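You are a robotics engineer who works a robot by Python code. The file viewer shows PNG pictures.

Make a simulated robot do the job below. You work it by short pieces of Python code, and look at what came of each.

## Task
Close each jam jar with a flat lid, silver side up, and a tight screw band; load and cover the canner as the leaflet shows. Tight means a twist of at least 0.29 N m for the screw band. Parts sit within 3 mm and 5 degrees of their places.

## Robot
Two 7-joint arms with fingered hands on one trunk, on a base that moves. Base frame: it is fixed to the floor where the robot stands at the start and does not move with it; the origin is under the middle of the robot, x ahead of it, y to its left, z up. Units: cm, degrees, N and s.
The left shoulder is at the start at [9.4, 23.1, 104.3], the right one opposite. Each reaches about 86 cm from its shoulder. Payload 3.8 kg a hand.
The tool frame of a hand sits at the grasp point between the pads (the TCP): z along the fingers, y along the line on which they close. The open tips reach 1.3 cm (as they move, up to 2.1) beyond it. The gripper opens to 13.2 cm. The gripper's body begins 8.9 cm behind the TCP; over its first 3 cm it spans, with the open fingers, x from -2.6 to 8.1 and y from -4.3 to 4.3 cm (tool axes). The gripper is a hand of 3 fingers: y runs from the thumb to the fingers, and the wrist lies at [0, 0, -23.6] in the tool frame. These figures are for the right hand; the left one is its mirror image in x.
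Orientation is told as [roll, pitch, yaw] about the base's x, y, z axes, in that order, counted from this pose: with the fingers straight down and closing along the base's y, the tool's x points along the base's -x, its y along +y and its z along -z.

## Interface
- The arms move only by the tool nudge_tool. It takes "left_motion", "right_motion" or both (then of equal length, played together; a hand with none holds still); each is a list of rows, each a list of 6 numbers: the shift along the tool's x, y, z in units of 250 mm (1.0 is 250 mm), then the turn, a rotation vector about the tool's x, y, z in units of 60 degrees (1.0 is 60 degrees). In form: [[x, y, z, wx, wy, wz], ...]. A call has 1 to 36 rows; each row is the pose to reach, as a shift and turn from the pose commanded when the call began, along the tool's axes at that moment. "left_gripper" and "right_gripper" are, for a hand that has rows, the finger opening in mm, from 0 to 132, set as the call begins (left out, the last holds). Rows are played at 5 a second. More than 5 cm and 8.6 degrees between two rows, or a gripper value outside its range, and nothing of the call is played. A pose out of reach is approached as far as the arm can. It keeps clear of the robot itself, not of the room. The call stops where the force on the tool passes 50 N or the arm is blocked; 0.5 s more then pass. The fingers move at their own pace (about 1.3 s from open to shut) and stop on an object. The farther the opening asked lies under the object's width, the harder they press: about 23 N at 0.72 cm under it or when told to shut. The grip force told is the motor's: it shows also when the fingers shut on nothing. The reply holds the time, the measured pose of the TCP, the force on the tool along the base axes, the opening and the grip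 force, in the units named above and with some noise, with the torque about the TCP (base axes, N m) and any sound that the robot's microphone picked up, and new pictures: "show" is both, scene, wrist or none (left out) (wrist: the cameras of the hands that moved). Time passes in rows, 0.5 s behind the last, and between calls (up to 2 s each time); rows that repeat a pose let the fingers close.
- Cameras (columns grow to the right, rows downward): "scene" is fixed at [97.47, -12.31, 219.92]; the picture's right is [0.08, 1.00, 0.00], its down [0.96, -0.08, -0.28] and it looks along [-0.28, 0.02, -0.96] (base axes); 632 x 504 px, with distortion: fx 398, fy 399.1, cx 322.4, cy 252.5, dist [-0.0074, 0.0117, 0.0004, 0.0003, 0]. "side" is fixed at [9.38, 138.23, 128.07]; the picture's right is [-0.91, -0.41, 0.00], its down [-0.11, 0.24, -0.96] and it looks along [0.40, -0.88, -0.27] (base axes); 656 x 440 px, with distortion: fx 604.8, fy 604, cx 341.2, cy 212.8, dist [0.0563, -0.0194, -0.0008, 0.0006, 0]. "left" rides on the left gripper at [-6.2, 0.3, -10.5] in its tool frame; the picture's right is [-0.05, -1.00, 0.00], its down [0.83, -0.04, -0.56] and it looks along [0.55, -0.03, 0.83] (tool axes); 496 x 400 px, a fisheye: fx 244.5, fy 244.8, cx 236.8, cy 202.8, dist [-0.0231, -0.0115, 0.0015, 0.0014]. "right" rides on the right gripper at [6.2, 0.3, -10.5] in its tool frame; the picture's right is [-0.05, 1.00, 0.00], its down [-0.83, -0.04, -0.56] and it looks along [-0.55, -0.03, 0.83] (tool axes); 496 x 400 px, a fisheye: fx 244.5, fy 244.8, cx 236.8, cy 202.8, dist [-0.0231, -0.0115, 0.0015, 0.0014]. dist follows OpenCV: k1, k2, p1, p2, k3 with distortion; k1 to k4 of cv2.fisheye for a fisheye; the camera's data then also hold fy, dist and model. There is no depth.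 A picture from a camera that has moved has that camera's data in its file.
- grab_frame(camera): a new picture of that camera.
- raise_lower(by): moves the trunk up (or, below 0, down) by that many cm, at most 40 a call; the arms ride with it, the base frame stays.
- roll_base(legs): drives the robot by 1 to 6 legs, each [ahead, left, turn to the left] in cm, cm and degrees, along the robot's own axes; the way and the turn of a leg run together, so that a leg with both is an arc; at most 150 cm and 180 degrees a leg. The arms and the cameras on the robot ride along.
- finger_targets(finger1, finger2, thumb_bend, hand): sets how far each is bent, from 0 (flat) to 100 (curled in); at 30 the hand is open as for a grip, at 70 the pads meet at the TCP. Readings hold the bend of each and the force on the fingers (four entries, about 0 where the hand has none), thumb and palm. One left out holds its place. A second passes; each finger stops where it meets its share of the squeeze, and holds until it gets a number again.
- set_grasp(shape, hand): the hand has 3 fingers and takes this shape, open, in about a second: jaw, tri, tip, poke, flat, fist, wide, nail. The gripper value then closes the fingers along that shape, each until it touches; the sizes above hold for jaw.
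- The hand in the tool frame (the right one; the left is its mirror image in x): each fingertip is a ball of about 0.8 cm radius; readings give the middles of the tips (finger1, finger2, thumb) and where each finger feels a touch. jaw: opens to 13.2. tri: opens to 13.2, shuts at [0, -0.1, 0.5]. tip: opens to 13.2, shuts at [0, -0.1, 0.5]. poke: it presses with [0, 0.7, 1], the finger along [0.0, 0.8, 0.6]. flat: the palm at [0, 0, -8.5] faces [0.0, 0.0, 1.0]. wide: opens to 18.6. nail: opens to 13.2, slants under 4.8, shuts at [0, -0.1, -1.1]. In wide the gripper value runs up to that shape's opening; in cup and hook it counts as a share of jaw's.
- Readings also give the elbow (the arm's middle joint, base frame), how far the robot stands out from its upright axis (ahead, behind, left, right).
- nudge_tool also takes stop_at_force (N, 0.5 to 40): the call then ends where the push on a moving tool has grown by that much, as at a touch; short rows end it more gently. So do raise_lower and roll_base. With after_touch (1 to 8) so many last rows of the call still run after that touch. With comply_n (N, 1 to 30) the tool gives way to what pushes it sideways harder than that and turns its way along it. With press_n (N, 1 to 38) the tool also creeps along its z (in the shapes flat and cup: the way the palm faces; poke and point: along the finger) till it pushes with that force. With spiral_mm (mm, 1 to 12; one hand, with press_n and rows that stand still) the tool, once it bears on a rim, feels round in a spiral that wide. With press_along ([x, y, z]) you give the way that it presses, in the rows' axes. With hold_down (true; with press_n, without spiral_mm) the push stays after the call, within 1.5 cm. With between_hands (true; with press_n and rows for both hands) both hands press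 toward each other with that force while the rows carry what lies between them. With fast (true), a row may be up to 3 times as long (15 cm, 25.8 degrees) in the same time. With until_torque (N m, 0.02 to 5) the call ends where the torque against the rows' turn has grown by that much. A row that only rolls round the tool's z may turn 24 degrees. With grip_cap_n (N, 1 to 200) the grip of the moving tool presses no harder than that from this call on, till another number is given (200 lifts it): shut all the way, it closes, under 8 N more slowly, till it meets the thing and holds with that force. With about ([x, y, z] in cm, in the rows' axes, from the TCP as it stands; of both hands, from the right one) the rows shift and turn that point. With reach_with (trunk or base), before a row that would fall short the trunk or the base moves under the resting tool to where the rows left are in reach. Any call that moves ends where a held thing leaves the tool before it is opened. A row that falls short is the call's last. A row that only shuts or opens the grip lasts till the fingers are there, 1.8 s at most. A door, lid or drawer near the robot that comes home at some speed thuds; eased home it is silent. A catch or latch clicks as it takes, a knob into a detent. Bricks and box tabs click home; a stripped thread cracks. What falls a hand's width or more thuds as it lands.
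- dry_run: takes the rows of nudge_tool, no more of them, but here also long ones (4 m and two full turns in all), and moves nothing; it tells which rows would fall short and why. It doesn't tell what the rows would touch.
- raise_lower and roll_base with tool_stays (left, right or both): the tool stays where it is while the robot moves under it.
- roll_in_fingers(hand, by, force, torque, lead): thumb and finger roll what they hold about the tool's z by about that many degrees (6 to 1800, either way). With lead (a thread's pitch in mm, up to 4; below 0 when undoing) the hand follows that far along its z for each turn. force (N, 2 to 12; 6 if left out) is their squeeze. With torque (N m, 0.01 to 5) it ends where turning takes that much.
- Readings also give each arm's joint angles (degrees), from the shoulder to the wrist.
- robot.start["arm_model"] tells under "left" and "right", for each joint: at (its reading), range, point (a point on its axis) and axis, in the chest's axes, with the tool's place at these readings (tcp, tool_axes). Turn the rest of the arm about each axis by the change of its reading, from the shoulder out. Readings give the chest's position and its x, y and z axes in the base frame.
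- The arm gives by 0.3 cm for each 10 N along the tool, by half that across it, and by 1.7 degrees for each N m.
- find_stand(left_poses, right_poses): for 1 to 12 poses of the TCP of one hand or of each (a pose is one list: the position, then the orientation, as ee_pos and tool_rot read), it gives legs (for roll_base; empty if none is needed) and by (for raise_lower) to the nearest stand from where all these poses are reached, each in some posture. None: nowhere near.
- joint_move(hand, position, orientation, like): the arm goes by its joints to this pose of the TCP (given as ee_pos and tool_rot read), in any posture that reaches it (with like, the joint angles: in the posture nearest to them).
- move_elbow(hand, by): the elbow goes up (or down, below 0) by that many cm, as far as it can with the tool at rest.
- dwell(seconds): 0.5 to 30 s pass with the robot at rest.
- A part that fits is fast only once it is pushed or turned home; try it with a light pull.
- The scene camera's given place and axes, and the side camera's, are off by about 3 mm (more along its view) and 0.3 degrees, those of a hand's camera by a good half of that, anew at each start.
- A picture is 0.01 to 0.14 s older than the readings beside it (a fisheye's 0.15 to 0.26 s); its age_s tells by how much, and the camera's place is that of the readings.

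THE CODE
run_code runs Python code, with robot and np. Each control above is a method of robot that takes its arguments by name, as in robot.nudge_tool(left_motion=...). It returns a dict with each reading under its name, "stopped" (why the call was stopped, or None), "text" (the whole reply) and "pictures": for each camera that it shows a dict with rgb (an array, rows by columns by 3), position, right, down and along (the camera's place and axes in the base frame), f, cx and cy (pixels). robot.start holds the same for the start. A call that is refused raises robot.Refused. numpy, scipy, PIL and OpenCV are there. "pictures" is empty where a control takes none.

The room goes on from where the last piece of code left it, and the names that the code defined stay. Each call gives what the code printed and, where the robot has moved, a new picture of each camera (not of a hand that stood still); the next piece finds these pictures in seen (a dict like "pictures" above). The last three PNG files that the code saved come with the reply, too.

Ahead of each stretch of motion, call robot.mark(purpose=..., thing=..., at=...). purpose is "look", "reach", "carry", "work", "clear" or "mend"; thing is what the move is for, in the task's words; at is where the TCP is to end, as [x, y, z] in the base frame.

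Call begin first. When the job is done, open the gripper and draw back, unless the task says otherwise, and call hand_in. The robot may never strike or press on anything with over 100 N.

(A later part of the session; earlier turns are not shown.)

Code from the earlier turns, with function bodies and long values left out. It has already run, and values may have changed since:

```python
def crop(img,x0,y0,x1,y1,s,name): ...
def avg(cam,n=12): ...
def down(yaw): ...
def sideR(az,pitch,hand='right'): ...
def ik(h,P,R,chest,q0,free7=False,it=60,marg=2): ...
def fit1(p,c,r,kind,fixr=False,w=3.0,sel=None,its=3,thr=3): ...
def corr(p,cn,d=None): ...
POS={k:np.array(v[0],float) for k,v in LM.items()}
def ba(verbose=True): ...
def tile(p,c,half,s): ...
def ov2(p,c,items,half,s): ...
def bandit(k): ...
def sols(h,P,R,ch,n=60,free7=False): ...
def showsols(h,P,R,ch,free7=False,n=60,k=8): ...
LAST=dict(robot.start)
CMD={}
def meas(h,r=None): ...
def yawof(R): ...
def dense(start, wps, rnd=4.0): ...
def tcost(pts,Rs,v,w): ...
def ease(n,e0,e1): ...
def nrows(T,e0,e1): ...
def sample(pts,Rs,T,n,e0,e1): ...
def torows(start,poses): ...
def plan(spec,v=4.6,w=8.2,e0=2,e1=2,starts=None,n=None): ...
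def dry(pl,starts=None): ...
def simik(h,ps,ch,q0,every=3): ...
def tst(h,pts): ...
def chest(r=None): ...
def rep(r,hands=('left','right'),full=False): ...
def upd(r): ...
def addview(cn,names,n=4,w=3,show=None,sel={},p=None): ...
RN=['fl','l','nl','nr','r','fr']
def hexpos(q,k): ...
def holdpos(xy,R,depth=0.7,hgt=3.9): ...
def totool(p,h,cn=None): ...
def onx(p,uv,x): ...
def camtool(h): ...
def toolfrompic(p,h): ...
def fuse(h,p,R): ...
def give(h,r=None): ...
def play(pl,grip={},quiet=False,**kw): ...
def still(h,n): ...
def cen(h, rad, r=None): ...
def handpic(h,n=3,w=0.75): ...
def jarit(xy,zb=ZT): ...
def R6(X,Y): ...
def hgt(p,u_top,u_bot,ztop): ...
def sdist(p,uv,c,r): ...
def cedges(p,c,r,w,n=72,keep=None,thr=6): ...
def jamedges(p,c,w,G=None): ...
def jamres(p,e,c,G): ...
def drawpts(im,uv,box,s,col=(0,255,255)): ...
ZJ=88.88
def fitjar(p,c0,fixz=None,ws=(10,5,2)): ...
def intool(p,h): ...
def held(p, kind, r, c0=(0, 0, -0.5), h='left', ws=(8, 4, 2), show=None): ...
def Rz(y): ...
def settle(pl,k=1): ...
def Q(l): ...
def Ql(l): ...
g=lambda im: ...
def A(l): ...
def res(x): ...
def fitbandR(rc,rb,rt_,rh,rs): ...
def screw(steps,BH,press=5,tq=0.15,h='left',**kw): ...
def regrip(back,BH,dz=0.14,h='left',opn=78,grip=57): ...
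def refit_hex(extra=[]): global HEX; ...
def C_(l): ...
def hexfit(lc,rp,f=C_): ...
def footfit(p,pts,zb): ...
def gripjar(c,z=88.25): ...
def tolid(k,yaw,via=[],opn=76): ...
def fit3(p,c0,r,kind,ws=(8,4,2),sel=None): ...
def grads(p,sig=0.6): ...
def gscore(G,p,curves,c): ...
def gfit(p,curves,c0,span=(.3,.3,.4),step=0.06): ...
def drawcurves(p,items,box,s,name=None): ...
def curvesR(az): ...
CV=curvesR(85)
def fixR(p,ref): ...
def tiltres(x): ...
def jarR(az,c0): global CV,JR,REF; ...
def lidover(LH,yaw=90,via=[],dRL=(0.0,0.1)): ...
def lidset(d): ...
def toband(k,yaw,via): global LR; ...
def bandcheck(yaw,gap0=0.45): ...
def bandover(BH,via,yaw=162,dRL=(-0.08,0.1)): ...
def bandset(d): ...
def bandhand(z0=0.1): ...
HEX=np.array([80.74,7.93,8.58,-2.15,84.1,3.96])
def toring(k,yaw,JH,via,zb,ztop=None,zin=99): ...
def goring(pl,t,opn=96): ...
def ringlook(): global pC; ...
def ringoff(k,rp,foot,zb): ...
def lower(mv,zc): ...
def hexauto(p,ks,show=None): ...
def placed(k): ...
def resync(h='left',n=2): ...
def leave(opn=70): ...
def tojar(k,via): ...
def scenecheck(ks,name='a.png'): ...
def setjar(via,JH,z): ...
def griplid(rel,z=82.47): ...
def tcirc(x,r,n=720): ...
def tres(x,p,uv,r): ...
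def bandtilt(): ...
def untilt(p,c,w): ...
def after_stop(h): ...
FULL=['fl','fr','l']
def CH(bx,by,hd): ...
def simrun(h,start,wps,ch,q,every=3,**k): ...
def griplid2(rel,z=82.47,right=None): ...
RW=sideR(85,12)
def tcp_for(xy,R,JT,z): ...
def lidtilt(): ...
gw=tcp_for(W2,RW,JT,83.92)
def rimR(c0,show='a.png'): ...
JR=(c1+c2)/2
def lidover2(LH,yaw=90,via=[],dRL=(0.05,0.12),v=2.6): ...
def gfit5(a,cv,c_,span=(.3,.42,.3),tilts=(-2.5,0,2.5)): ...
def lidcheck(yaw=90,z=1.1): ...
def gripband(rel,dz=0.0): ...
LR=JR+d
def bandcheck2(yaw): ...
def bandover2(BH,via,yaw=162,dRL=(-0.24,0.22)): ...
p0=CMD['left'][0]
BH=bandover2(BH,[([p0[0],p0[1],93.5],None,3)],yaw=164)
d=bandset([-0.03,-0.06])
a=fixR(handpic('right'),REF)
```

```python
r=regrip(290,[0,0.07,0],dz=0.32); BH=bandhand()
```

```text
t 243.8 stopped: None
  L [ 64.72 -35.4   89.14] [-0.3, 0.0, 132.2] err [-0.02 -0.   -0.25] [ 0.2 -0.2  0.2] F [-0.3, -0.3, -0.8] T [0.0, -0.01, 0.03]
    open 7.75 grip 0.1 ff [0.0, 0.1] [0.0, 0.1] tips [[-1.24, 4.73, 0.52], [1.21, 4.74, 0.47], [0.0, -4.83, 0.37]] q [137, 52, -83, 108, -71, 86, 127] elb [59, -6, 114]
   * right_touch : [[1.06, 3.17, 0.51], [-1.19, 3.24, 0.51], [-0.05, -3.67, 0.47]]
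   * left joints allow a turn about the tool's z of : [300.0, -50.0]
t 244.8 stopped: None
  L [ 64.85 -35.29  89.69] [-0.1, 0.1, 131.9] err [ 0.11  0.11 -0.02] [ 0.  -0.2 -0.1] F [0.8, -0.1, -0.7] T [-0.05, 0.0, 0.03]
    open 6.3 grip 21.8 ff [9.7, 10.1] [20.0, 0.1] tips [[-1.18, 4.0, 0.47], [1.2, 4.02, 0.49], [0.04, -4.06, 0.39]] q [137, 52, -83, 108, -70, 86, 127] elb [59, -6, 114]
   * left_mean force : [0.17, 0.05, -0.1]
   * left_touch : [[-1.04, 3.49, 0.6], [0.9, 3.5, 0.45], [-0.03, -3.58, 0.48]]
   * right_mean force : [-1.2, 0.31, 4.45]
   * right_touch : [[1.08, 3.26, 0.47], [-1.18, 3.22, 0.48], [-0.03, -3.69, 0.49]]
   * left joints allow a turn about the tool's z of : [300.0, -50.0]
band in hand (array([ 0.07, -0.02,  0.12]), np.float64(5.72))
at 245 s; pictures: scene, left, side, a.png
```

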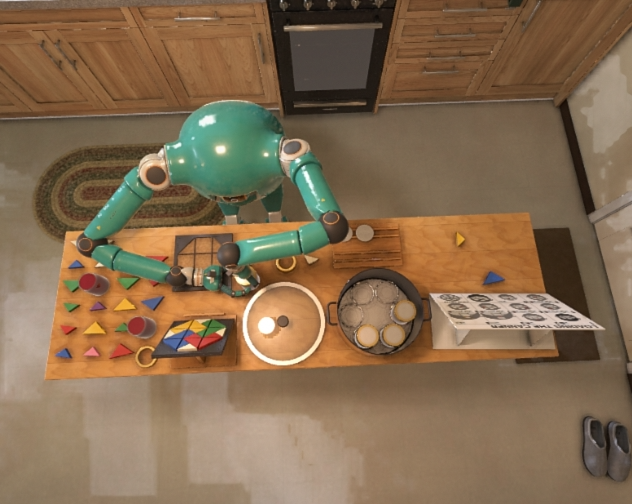

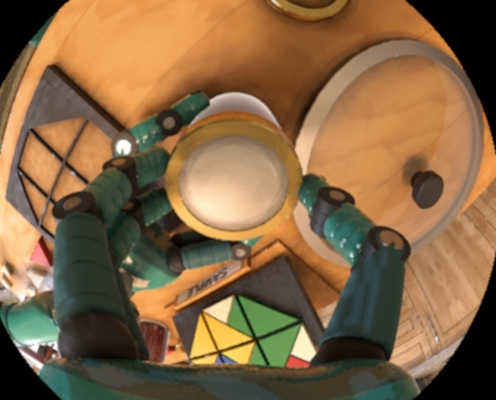

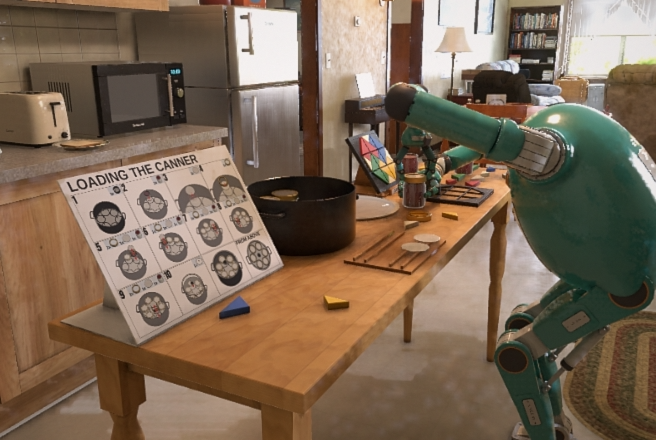

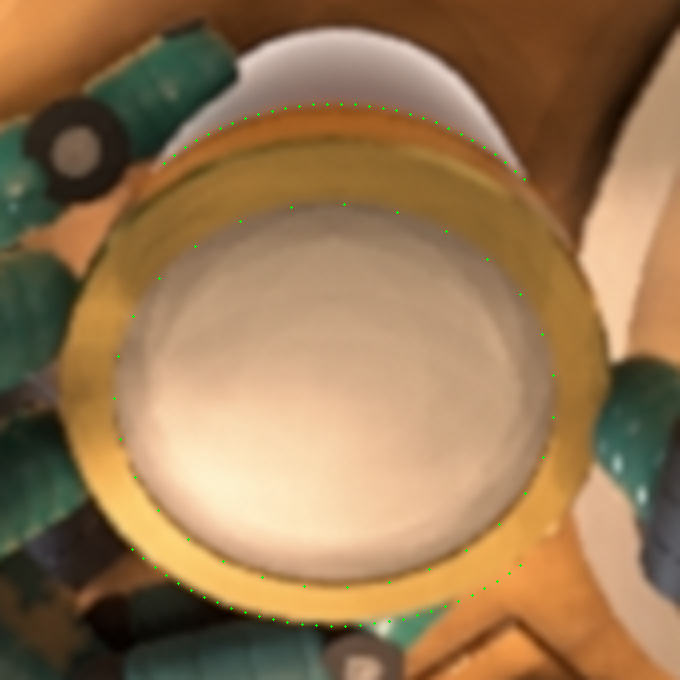

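```python
r=screw([5,9]+[10]*9+[8,7,6,5]+[3]*18,BH,press=4,tq=0.36)
if r['stopped']:
    after_stop('left'); after_stop('right')
    tz=(r['left_wrist_torque'][2]-r['right_wrist_torque'][2])/2; need=float(np.clip((0.45-tz)/0.08,1,3.6)); print('twist now',tz,'need',need)
    r=screw([need/2,need/2,0],BH,press=None,tq=None); BH=bandhand(0)
```

```text
turned 139.5
t 249.2 stopped: stopped in row 20 (left hand): the torque grew by the amount asked; the commanded pose is now the measured one
  L [ 64.75 -35.35  89.3 ] [-0.3, -0.2, -7.5] err [ 0.07 -0.1   0.01] [-0.3 -0.2  0.2] F [-0.3, -0.2, 0.3] T [0.01, -0.02, 0.14]
    open 6.28 grip 18.9 ff [9.6, 10.6] [20.4, 0.0] tips [[-1.2, 3.89, 0.52], [1.21, 3.84, 0.56], [0.04, -4.06, 0.39]] q [125, 49, -68, 108, -77, 97, -10] elb [61, -6, 109]
  R [ 65.08 -35.68  83.9 ] [-0.9, 77.9, -95.9] err [-0.03 -0.01 -0.03] [-0.1  0.2 -0.3] F [-0.3, 1.4, 1.1] T [0.01, 0.02, -0.22]
    open 6.33 grip 18.4 ff [10.1, 8.1] [18.4, 0.0] tips [[1.21, 3.6, 0.48], [-1.22, 3.71, 0.48], [0.03, -4.33, 0.46]] q [79, 69, -62, 122, 139, -14, 20] elb [51, -86, 93]
   * left_touch : [[-0.99, 3.41, 0.36], [0.95, 3.41, 0.47], [0.02, -3.52, 0.37]]
   * right_touch : [[1.12, 3.02, 0.49], [-1.19, 3.02, 0.54], [-0.02, -3.76, 0.56]]
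   * left joints allow a turn about the tool's z of : [160.0, -190.0]
['stopped in row 20 (left hand): the torque grew by the amount asked; the commanded pose is now the measured one']
twist now 0.18 need 3.375
turned 2.7
t 250.0 stopped: None
  L [ 64.75 -35.38  89.29] [-0.3, -0.2, -10.2] err [-0.01 -0.04  0.11] [-0.   0.   0.7] F [1.6, -1.2, 3.6] T [0.0, 0.03, 0.54]
    open 6.28 grip 19.1 ff [9.0, 12.2] [20.7, 0.1] tips [[-1.2, 3.89, 0.52], [1.21, 3.84, 0.56], [0.04, -4.06, 0.39]] q [125, 49, -68, 108, -77, 97, -12] elb [61, -6, 109]
  R [ 65.1 -35.7  83.9] [-0.9, 78.1, -96.5] err [0.02 0.02 0.01] [ 0.2 -0.  -0.6] F [-0.9, 0.6, 0.8] T [-0.01, 0.05, -0.45]
    open 6.33 grip 19.0 ff [10.1, 7.9] [18.9, 0.1] tips [[1.21, 3.6, 0.48], [-1.22, 3.71, 0.48], [0.06, -4.42, 0.34]] q [79, 70, -62, 122, 139, -14, 20] elb [51, -86, 93]
   * left_touch : [[-0.96, 3.4, 0.32], [0.95, 3.49, 0.55], [0.05, -3.55, 0.42]]
   * right_touch : [[1.1, 3.19, 0.4], [-1.09, 3.09, 0.49], [0.0, -3.8, 0.48]]
   * left joints allow a turn about the tool's z of : [160.0, -190.0]
[]
band in hand (array([ 0.08, -0.05,  0.05]), np.float64(5.71))
at 250 s; pictures: scene, left, side, a.png
```

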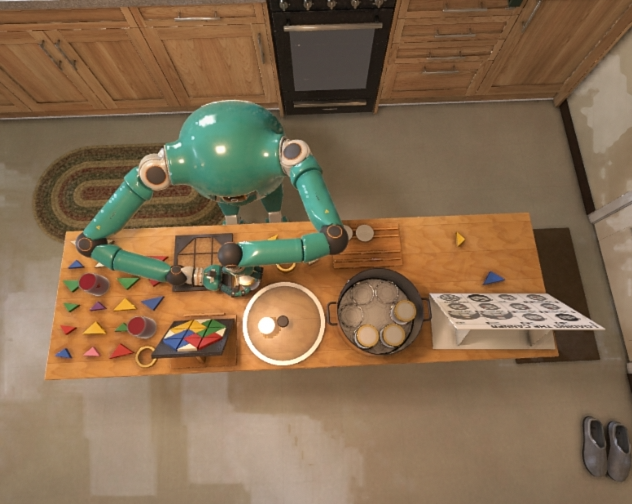

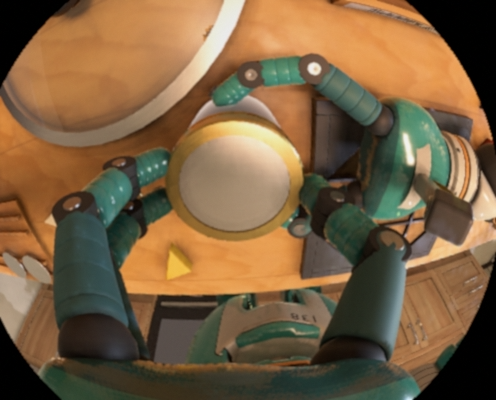

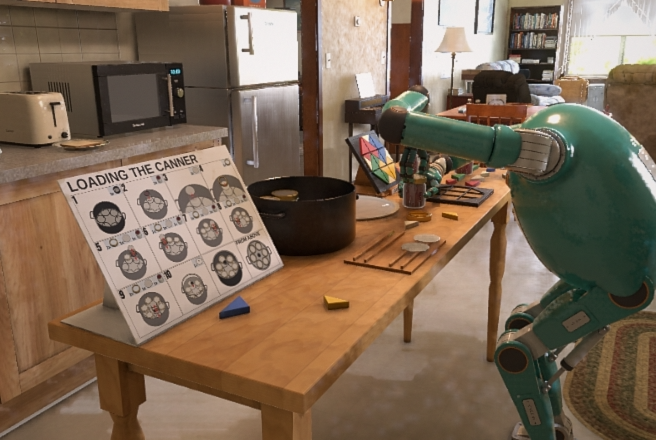

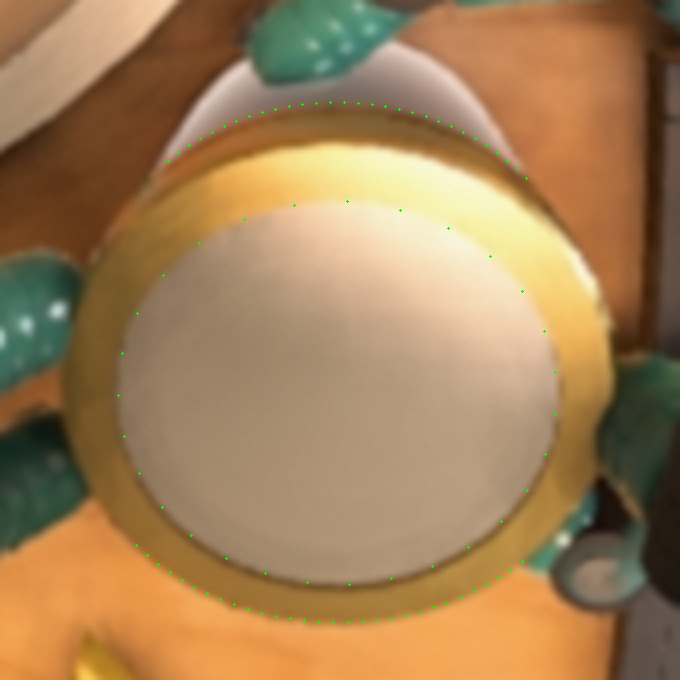

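```python
zb=9.35
def ringplan(k,turn,JH,via,zb,zin=100):
    p0=CMD['left'][0]; y0=yawof(CMD['left'][1]); yaw=y0+turn; c=hexpos(HEX,k); t=c-Rz(yaw)@JH; zc=93.3+zb+2.3
    wps=[([p0[0],p0[1],93],0,2)]+via+[([t[0],t[1],zin],down(yaw),3),([t[0],t[1],84.1+zb+1.3],down(yaw))]
    return wps,t
def lowcheck(pl,zb):
    for (p,R),(p2,_) in zip(pl['left'],pl['left'][1:]):
        for s in(0,.5):
            q=p+(p2-p)*s; rr=np.linalg.norm(q[:2]-HEX[:2])
            if 9.5<rr<18.2 and q[2]-zb<94.5: print('LOW over rim',q,rr)
            for k in FULL:
                if np.linalg.norm(q[:2]-hexpos(HEX,k)[:2])<8.0 and q[2]-zb<91.5: print('LOW near',k,q)
y0=yawof(CMD['left'][1])
wps,t=ringplan('r',88-y0,BH,[([65.5,-34.5,99],None,4),([73,-13,105.3],None,6),([80.1,-1.0,105.2],None,4)],zb)
p0=CMD['right'][0]; ch=chest()
for az in(30,45,60):
    R5=sideR(az,12); g5=holdpos(POS['J5'][:2],R5,depth=0.25,hgt=4.05); hov=g5+[0,0,9]-1.5*R5[:,2]
    wr=[(p0-5*RW[:,2],RW,3),([64,-55,93.5],None,8),(hov,R5)]
    pl=settle(plan({'left':wps,'right':wr},v=4.2,e0=2,e1=3)); print(az,len(pl['left']),dry(pl).split('\n')[0])
    q=np.array(LAST['right_joint angles'],float); allp=pl['right']+plan({'right':[(g5,R5)]},starts={'right':(hov,R5)})['right']+plan({'right':[(g5+[0,0,6],None,4),([63,-60,91],None,8),(gw+[0,0,5],RW,3),(gw,RW)]},starts={'right':(g5,R5)})['right']
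    for i,(p,R) in enumerate(allp):
        q,e,pts=ik('right',p,R,ch,q,marg=16 if 0 else 2)
        if i%4==0 or i==len(allp)-1: print('   ',p.round(0),q.round(0),pts[3].round(0),'%.2f'%e)
lowcheck(pl,zb)
for p,R in pl['left']: print(p.round(1),round(yawof(R)),end=' | ')
```

```text
30 18 every row is in reach
    [ 65. -37.  84.] [ 76.  71. -59. 123. 140. -16.  18.] [ 50. -87.  93.] 0.00
    [ 64. -50.  90.] [ 38.  93. -16. 132. 162. -20.   7.] [ 38. -94. 100.] 0.00
    [ 63. -65.  93.] [-23.  79.  48. 129. 156. -32.  15.] [ 23. -95. 100.] 0.01
    [ 62. -80.  93.] [-31.  65.  59. 118. 155. -42.  15.] [ 14. -92.  98.] 0.00
    [ 61. -90.  93.] [-32.  61.  62. 108. 155. -46.  15.] [ 13. -91.  98.] 0.01
    [ 62. -89.  87.] [-26.  60.  51. 106. 153. -44.   8.] [ 14. -91.  94.] 0.00
    [ 62. -89.  88.] [-25.  62.  51. 104. 154. -48.   8.] [ 15. -92.  95.] 0.00
    [ 63. -72.  91.] [-23.  70.  47. 123. 153. -39.  12.] [ 19. -94.  97.] 0.00
    [ 64. -54.  90.] [  9.  91.  12. 133. 161. -21.   8.] [ 33. -95. 100.] 0.00
    [ 65. -36.  88.] [ 84.  74. -62. 125. 142. -15.  24.] [ 51. -87.  97.] 0.00
    [ 65. -36.  84.] [ 79.  70. -62. 122. 140. -15.  19.] [ 51. -86.  93.] 0.00
45 18 every row is in reach
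    [ 65. -37.  84.] [ 76.  71. -59. 123. 140. -16.  18.] [ 50. -87.  93.] 0.00
    [ 64. -50.  90.] [ 40.  92. -18. 129. 162. -25.   7.] [ 38. -93. 100.] 0.00
    [ 63. -65.  93.] [-14.  80.  42. 123. 157. -43.  13.] [ 25. -95.  99.] 0.01
    [ 62. -80.  93.] [-22.  69.  54. 106. 156. -59.  12.] [ 19. -93.  97.] 0.00
    [ 61. -90.  93.] [-22.  68.  57.  92. 156. -67.  10.] [ 18. -93.  96.] 0.01
    [ 62. -90.  87.] [-17.  66.  47.  91. 155. -65.   3.] [ 19. -93.  94.] 0.00
    [ 62. -89.  88.] [-16.  68.  47.  90. 155. -68.   4.] [ 20. -93.  94.] 0.00
    [ 63. -72.  91.] [-16.  73.  43. 116. 155. -51.  10.] [ 21. -94.  96.] 0.00
    [ 64. -54.  90.] [ 15.  90.   7. 129. 160. -28.   8.] [ 34. -95.  99.] 0.00
    [ 65. -36.  88.] [ 82.  73. -59. 125. 137. -16.  28.] [ 51. -87.  96.] 0.02
    [ 65. -36.  84.] [ 77.  69. -59. 122. 135. -16.  23.] [ 51. -86.  93.] 0.00
60 18 every row is in reach
    [ 65. -37.  84.] [ 76.  71. -59. 123. 140. -16.  18.] [ 50. -87.  93.] 0.00
    [ 64. -50.  90.] [ 43.  91. -20. 127. 162. -30.   6.] [ 39. -93.  99.] 0.00
    [ 63. -65.  93.] [ -6.  83.  36. 116. 159. -53.  11.] [ 27. -95.  98.] 0.01
    [ 62. -81.  93.] [-12.  75.  47.  95. 158. -74.   8.] [ 23. -94.  96.] 0.00
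    [ 62. -91.  93.] [-10.  78.  47.  74. 159. -87.   4.] [ 25. -95.  97.] 0.00
    [ 62. -90.  87.] [ -5.  75.  37.  74. 157. -85.  -2.] [ 25. -94.  94.] 0.00
    [ 62. -89.  88.] [ -5.  76.  37.  75. 158. -86.  -1.] [ 25. -94.  95.] 0.00
    [ 63. -72.  91.] [ -8.  77.  37. 108. 157. -62.   7.] [ 25. -94.  96.] 0.00
    [ 64. -54.  90.] [ 21.  90.   2. 126. 160. -35.   8.] [ 35. -94.  99.] 0.00
    [ 65. -36.  88.] [ 80.  73. -57. 125. 133. -17.  31.] [ 51. -87.  95.] 0.01
    [ 65. -36.  84.] [ 75.  68. -57. 122. 131. -16.  26.] [ 51. -86.  92.] 0.00
[ 64.8 -35.3  90.6] -11 | [ 64.8 -35.3  93.3] -10 | [ 65.3 -34.7  97. ] -2 | [ 66.3 -32.2  99.6] 6 | [ 67.5 -28.7 100.7] 14 | [ 68.7 -25.2 101.7] 22 | [ 69.9 -21.8 102.7] 30 | [ 71.2 -18.3 103.7] 38 | [ 72.5 -14.8 104.6] 46 | [ 74.1 -11.4 105.1] 54 | [ 75.9  -8.  105.3] 62 | [ 77.9  -4.8 105.2] 70 | [ 79.7  -1.6 104.4] 78 | [ 80.3  -0.8 100.8] 86 | [80.4 -0.7 97.8] 88 | [80.4 -0.7 95.8] 88 | [80.4 -0.7 94.7] 88 | [80.4 -0.7 94.7] 88 |
at 250 s; pictures: scene, side
```

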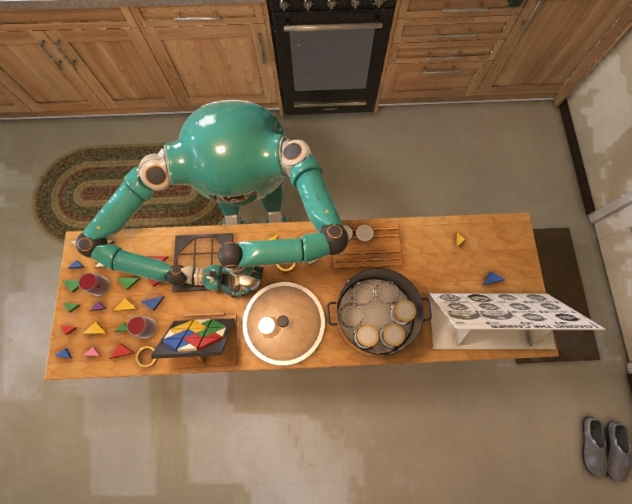

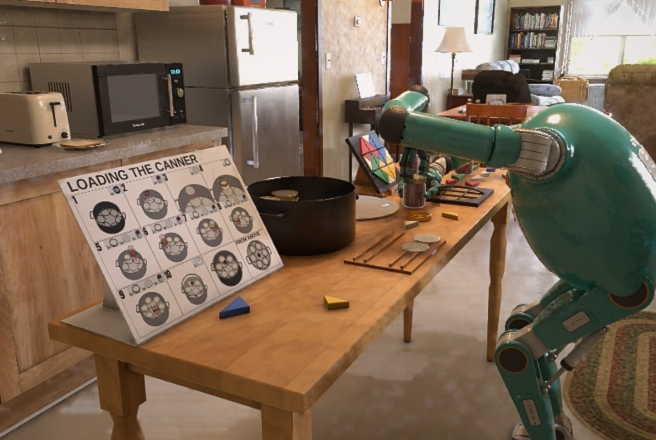

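```python
az5=42; R5=sideR(az5,12); g5=holdpos(POS['J5'][:2],R5,depth=0.25,hgt=4.05); hov=g5+[0,0,9]-1.5*R5[:,2]
robot.mark(purpose='clear',thing='jam jar',at=[float(x) for x in CMD['right'][0]])
r=play({'right':still('right',1)},grip={'right':96},quiet=True)
p0=CMD['right'][0]; wr=[(p0-5*RW[:,2],RW,3),([64,-55,93.5],None,8),(hov,R5)]
pl=settle(plan({'left':wps,'right':wr},v=4.2,e0=2,e1=3)); assert dry(pl).startswith('every'); lowcheck(pl,zb)
robot.mark(purpose='carry',thing='jam jar',at=[float(t[0]),float(t[1]),90.5])
r=play(pl)
def hovercheck(k):
    global pC
    pC=handpic('left',n=6,w=0.6); d=hexauto(pC,RN,'b.png'); b=bandhand(0); P_,R_=pC['tool']
    e=P_+R_@(b*[-1,1,-1])-hexpos(HEX,k)-d[0]; print(d,'band - ring',e,'| by readings',meas('left')[0]+R_@(b*[-1,1,-1])-hexpos(HEX,k)); return e
e=hovercheck('r')
```

```text
t 260.0 stopped: None
  L [80.7  -0.87 94.7 ] [-0.1, -0.1, 87.8] err [ 0.34 -0.15 -0.05] [ 0.1 -0.1 -0.2] F [1.1, 0.0, -4.8] T [0.04, -0.02, -0.01]
    open 6.27 grip 18.7 ff [9.9, 9.2] [18.0, 0.1] tips [[-1.27, 3.98, 0.52], [1.25, 3.97, 0.46], [-0.04, -4.02, 0.36]] q [132, 77, -87, 68, -75, 100, 18] elb [52, 6, 113]
  R [ 61.44 -90.01  93.33] [-1.0, 78.3, -138.8] err [ 0.3   0.16 -0.03] [ 0.4 -0.1  0.2] F [-0.2, -0.1, 0.8] T [0.0, -0.02, -0.04]
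    open 9.18 grip 0.1 ff [0.1, 0.0] [0.0, 0.0] tips [[1.23, 5.66, 0.53], [-1.15, 5.63, 0.55], [-0.01, -5.72, 0.39]] q [-12, 62, 59, 95, 143, -69, 21] elb [18, -92, 92]
   * left_touch : [[-1.0, 3.54, 0.43], [0.85, 3.53, 0.5], [-0.01, -3.51, 0.45]]
   * left joints allow a turn about the tool's z of : [190.0, -150.0]
   * right joints allow a turn about the tool's z of : [160.0, -220.0]
band in hand (array([ 0.07, -0.02, -0.11]), np.float64(5.43))
(array([-0.01,  0.06, -0.11]), np.float64(0.69), 362) band - ring [ 0.24 -0.17 10.57] | by readings [ 0.3  -0.16 10.49]
at 260 s; pictures: scene, right, left, side, b.png, a.png
```

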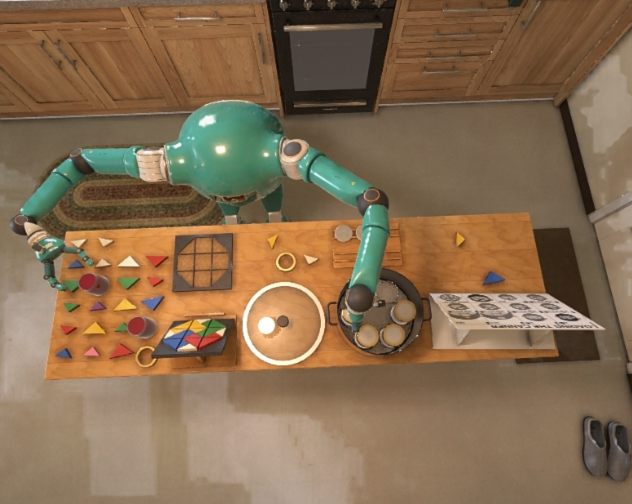

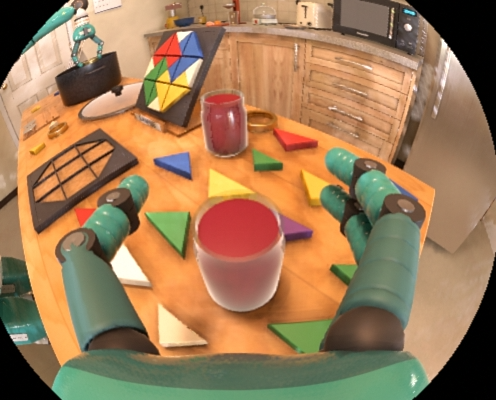

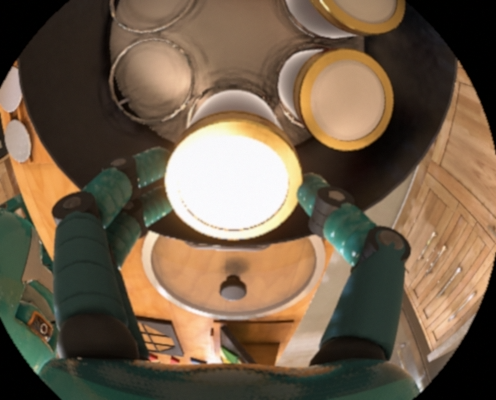

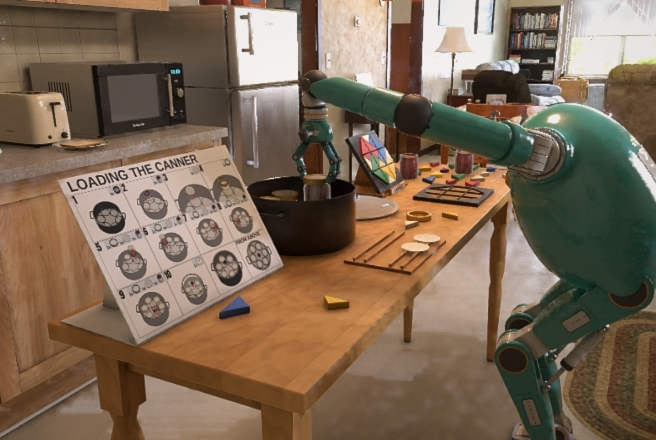

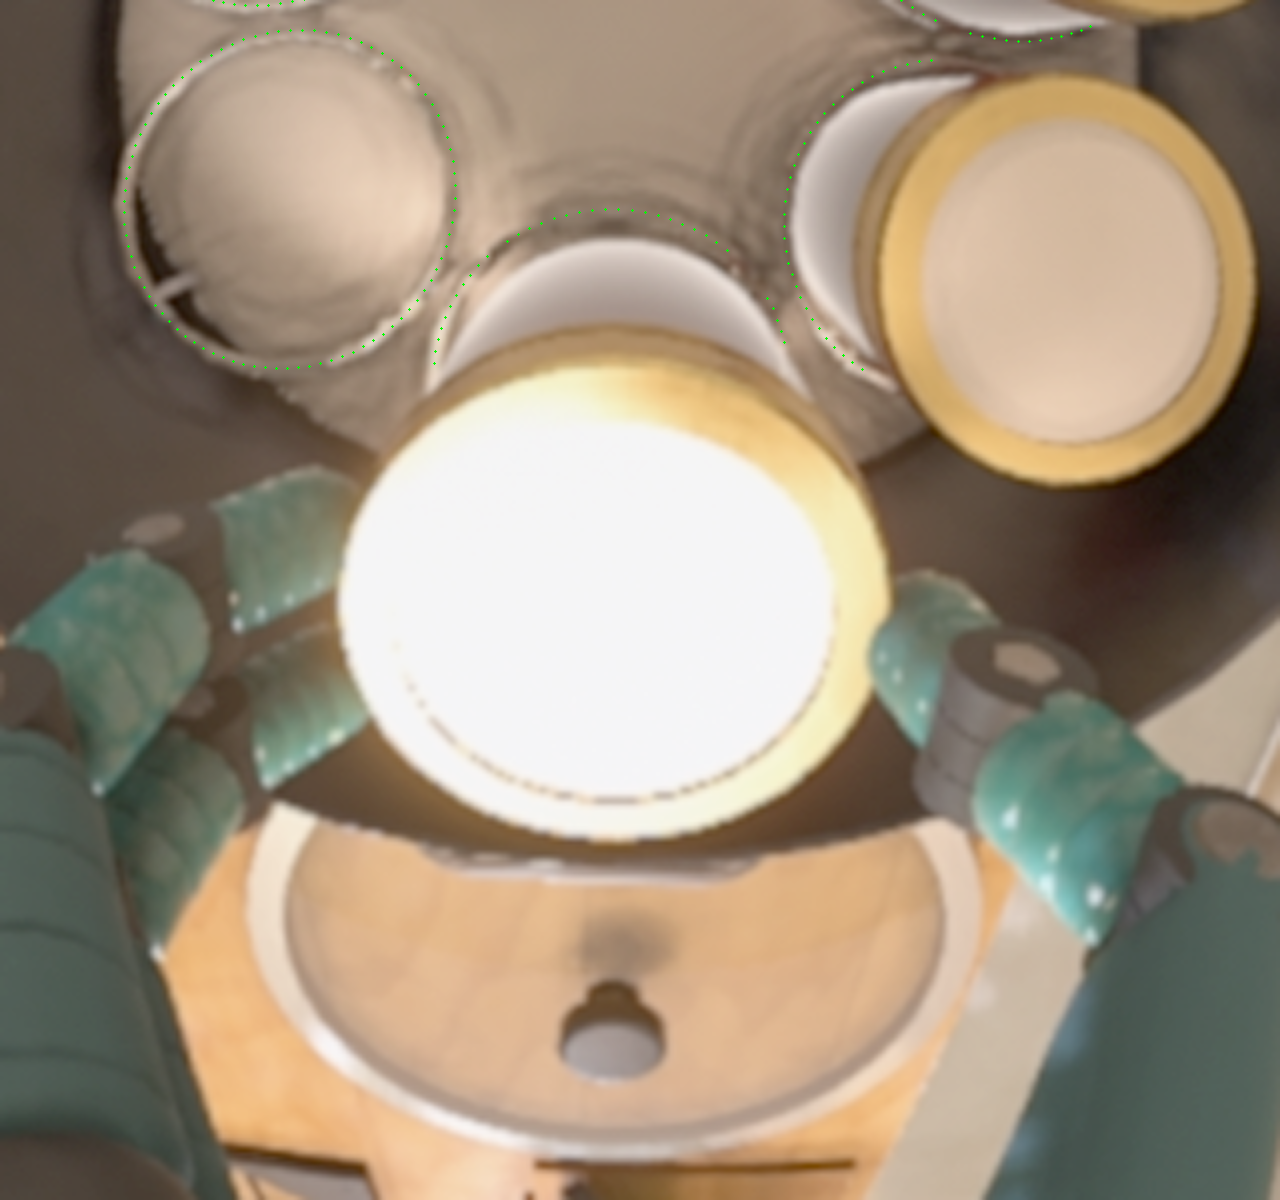

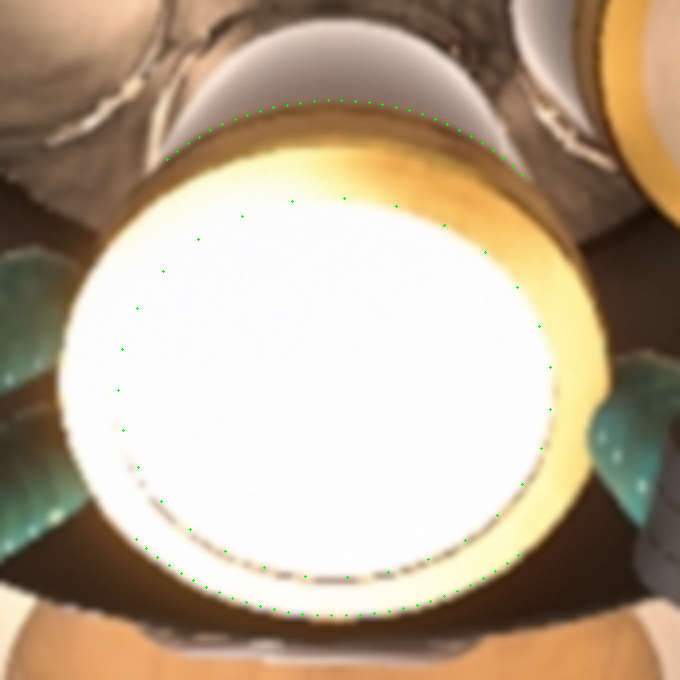

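```python
r=lower(np.array([-0.26,0.16]),90.55); e=placed('r')
```

```text
t 263.7 stopped: stopped in row 16 (left hand): the force on the tool changed by as much as was asked; the commanded pose now lies on the row's line, as far along as the tool got
  L [80.35 -0.62 90.38] [-0.1, -0.1, 87.8] err [ 0.14 -0.01  0.59] [ 0.1 -0.1 -0.2] F [0.0, 0.2, -2.7] T [0.0, -0.03, 0.02]
    open 6.26 grip 18.7 ff [10.4, 9.1] [18.1, 0.0] tips [[-1.27, 3.98, 0.52], [1.25, 3.97, 0.46], [-0.04, -4.02, 0.36]] q [128, 79, -87, 73, -75, 94, 20] elb [52, 8, 111]
   * left_touch : [[-0.96, 3.47, 0.4], [0.94, 3.46, 0.44], [-0.01, -3.53, 0.44]]
   * left joints allow a turn about the tool's z of : [190.0, -150.0]
band in hand (array([0.14, 0.  , 0.23]), np.float64(5.43))
(array([ 0.16, -0.01, -0.12]), np.float64(0.6), 363) band - ring [-0.18  0.12  6.66]
at 264 s; pictures: scene, left, side, b.png, a.png
```

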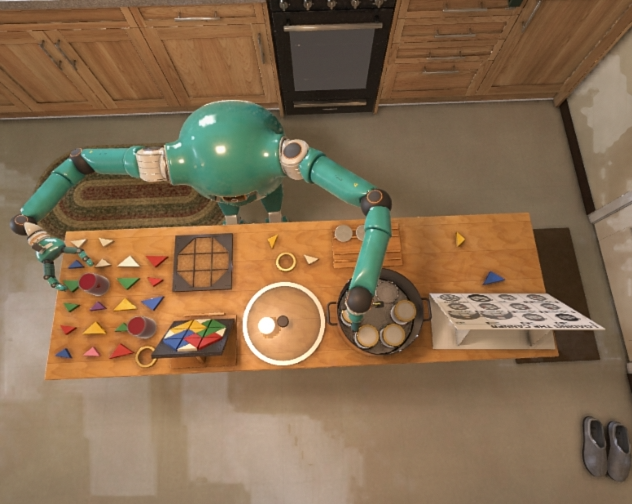

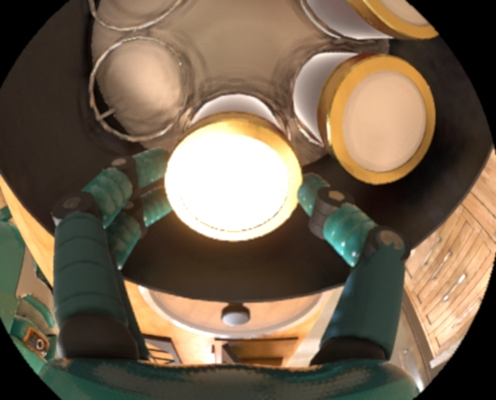

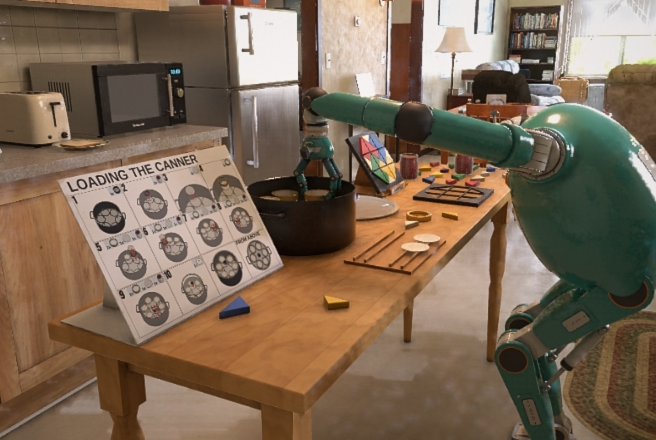

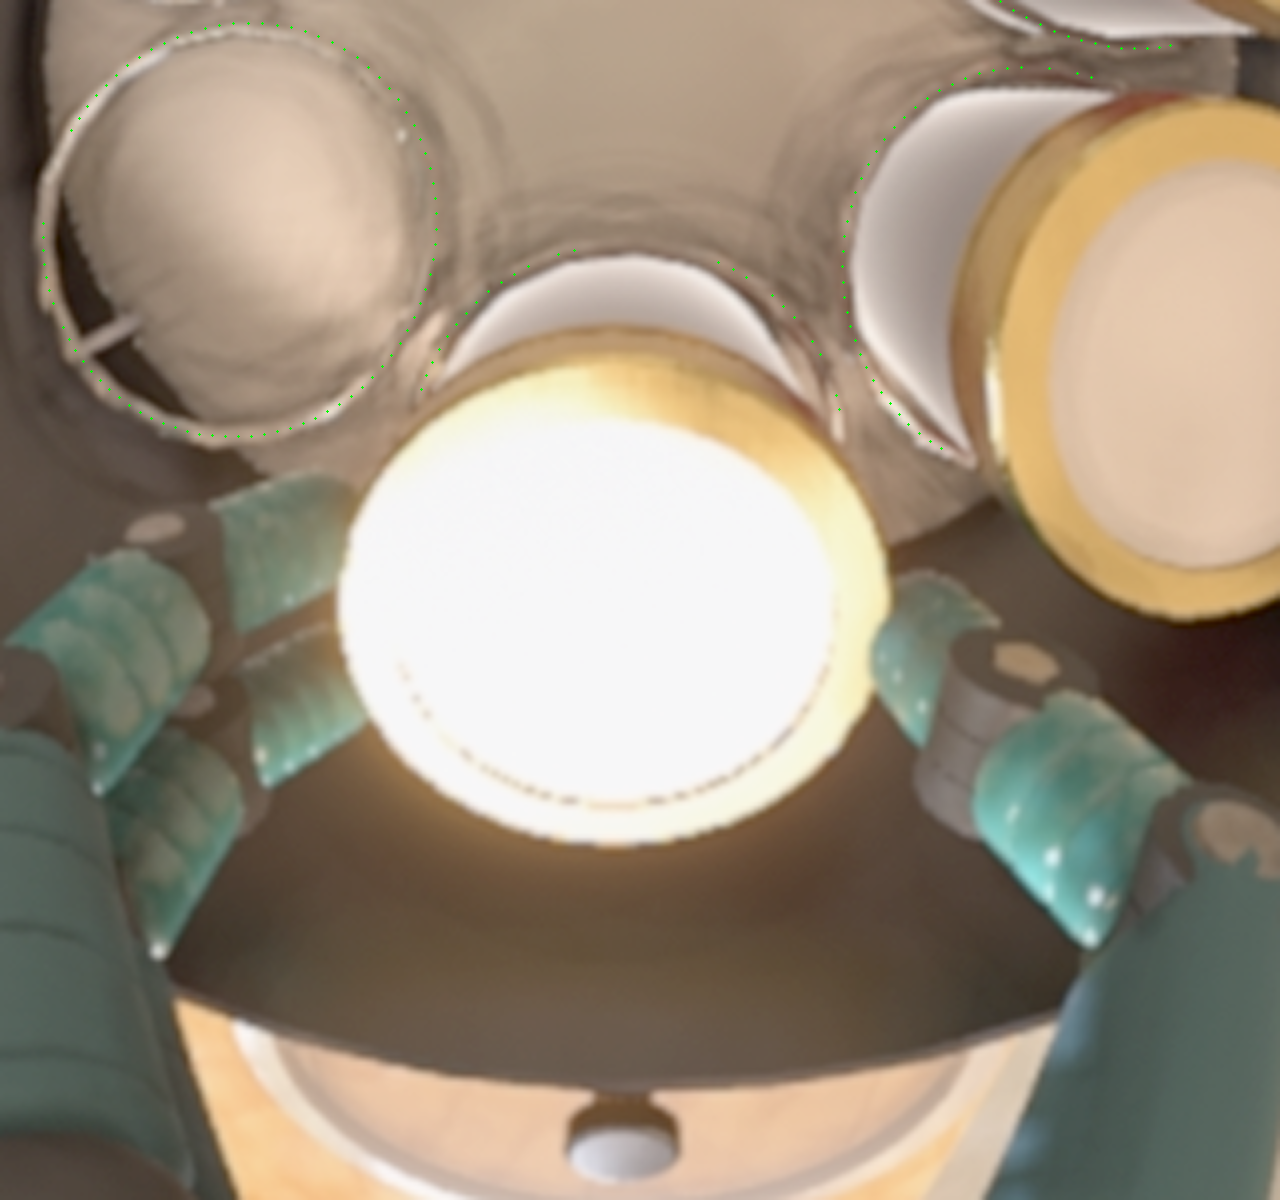

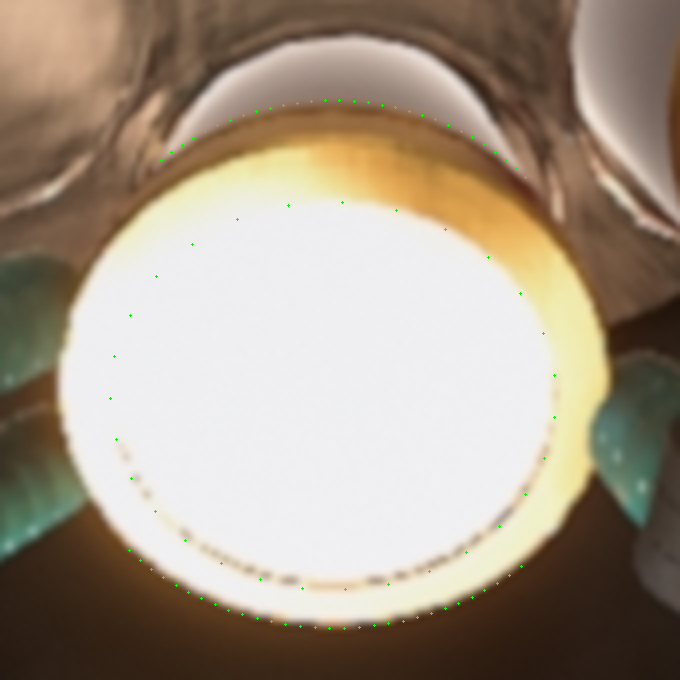

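```python
leave(70); FULL=['fl','fr','l','r']
pR=handpic('right',n=4,w=0.5); a=corr(pR,'right'); f=fitjar(a,np.r_[POS['J5'][:2],ZJ]); print('J5',f); J=f[0]
f6=fitjar(a,np.r_[POS['J6'][:2],ZJ],fixz=ZJ+.05); print('J6',f6)
g5=holdpos(J[:2],R5,depth=0.15,hgt=4.05); c=POS['n1']; pL0=CMD['left'][0]
pl=settle(plan({'right':[(g5+[0,0,3.5]-0.3*R5[:,2],R5,3),(g5,R5)],
   'left':[([pL0[0],pL0[1],98],0,3),([64,4,97],None,6),([c[0]+1,c[1],90],None,3.5),([c[0]+.1,c[1],84.5],down(80))]},v=4.2,e0=2,e1=2),2)
d=dry(pl); print(d,len(pl['left']))
for p,R in pl['left']: print(p.round(1),round(yawof(R)),end=' | ')
print(); q=simik('left',pl['left'],chest(),LAST['left_joint angles'],3)
```

```text
t 264.5 stopped: None
  L [80.36 -0.62 90.39] [-0.1, -0.1, 87.8] err [ 0.01  0.   -0.07] [ 0.1 -0.1 -0.2] F [-0.3, 0.9, 0.9] T [0.02, -0.02, 0.03]
    open 6.93 grip 0.0 ff [0.1, 0.0] [0.0, 0.1] tips [[-1.16, 4.24, 0.47], [1.15, 4.32, 0.5], [0.06, -4.45, 0.43]] q [128, 79, -87, 73, -75, 94, 20] elb [52, 8, 111]
   * left_mean force : [-0.12, 0.01, -0.67]
   * right_mean force : [-0.02, -0.18, 0.03]
   * left joints allow a turn about the tool's z of : [190.0, -150.0]
J5 (array([ 62.39, -89.  ,  88.91]), (35, 17), 0.1)
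J6 (array([ 80.56, -69.71,  87.91]), (25, 21), 0.12)
every row is in reach
left fingertips at the last pose, as now bent (base frame): [[46.4, 9.5, 84.2], [46.0, 7.1, 84.2], [54.8, 6.8, 84.2]]
right fingertips at the last pose, as now bent (base frame): [[66.7, -92.7, 85.1], [66.3, -93.1, 82.8], [58.8, -84.6, 84.0]] 15
[80.4 -0.6 91.7] 88 | [80.4 -0.6 94.3] 88 | [78.9 -0.2 97.6] 88 | [75.2  0.8 97.7] 87 | [71.4  1.9 97.5] 86 | [67.7  3.  97.1] 85 | [64.   4.  96.3] 84 | [60.4  5.  95. ] 83 | [57.1  5.9 93.2] 83 | [53.7  6.8 91.3] 82 | [51.3  7.4 88.3] 81 | [50.7  7.5 85.8] 80 | [50.5  7.5 84.5] 80 | [50.5  7.5 84.5] 80 | [50.5  7.5 84.5] 80 | 
   0 [80. -1. 92.] q [129.  79. -87.  72. -75.  96.  19.] elbow [ 52.   7. 111.] e 0.00
   3 [75.  1. 98.] q [135.  87. -85.  81. -74. 104.  21.] elbow [ 48.  10. 113.] e 0.00
   6 [64.  4. 96.] q [135. 108. -84. 105. -70. 104.  23.] elbow [ 37.  15. 112.] e 0.00
   9 [54.  7. 91.] q [133. 129. -87. 124. -71.  99.  16.] elbow [ 26.  16. 109.] e 0.00
   12 [50.  7. 84.] q [129. 137. -97. 132. -79.  89.  11.] elbow [ 22.  16. 108.] e 0.00
   14 [50.  7. 84.] q [129. 137. -97. 132. -79.  89.  11.] elbow [ 22.  16. 108.] e 0.00
at 265 s; pictures: scene, left, side
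```

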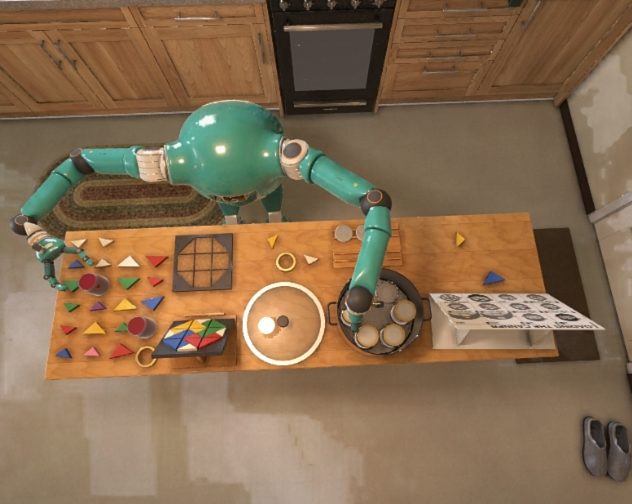

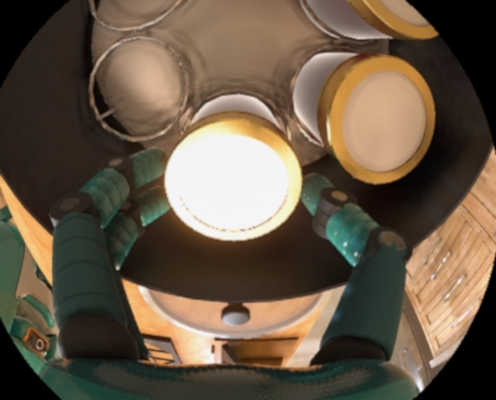

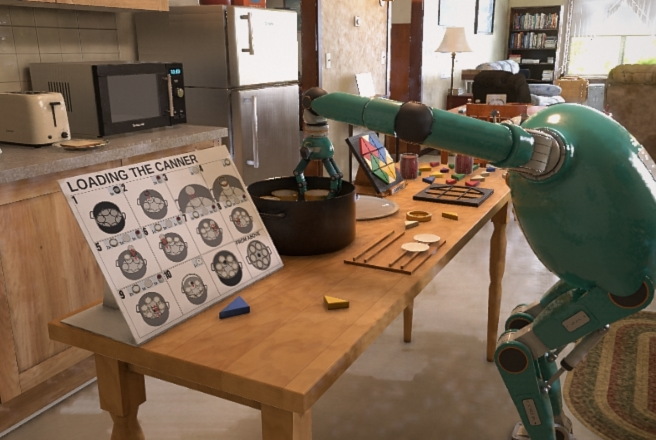

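```python
robot.mark(purpose='reach',thing='flat lid',at=[float(c[0]),float(c[1]),82.43])
r=play(pl,grip={'left':76})
p=handpic('left'); fl=fit3(corr(p,'left'),c,3.27,'lid'); rel=fl[0]-p['tool'][0]; print('lid',fl,rel)
pR=handpic('right',n=4); a=corr(pR,'right'); f=fitjar(a,J); P_,R_=pR['tool']; print('jar',f,'in tool',R_.T@(np.r_[f[0][:2],P_[2]]-P_)); print(CMD['left'][0],CMD['right'][0])
```

```text
t 267.8 stopped: None
  R [ 62.42 -89.03  84.05] [-0.9, 78.3, -138.7] err [0.14 0.07 0.02] [ 0.3 -0.1  0.2] F [0.0, -0.4, -0.3] T [-0.01, 0.01, -0.01]
    open 9.18 grip 0.1 ff [0.0, 0.0] [0.0, 0.0] tips [[1.23, 5.66, 0.53], [-1.15, 5.63, 0.55], [-0.01, -5.72, 0.39]] q [-6, 56, 47, 93, 139, -67, 12] elb [19, -91, 87]
  L [50.57  7.73 84.69] [0.1, -0.1, 80.0] err [0.08 0.23 0.19] [0.1 0.1 0. ] F [-0.6, -0.3, 0.1] T [-0.03, -0.03, -0.06]
    open 7.56 grip 0.0 ff [0.0, 0.0] [0.0, 0.0] tips [[-1.23, 4.67, 0.51], [1.13, 4.58, 0.56], [-0.02, -4.71, 0.5]] q [129, 136, -96, 132, -78, 89, 11] elb [22, 16, 108]
   * left_mean force : [-0.01, -0.05, -0.16]
   * right_mean force : [-0.03, 0.12, -0.27]
   * left joints allow a turn about the tool's z of : [180.0, -160.0]
   * right joints allow a turn about the tool's z of : [170.0, -200.0]
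lid (array([50.54,  7.43, 81.86]), 72, 0.1) [-0.02 -0.13 -2.74]
jar (array([ 62.45, -89.05,  88.93]), (35, 21), 0.2) in tool [0.03 0.08 0.12]
[50.52  7.58 84.56] [ 62.3  -89.09  84.03]
at 268 s; pictures: scene, right, left, side
```

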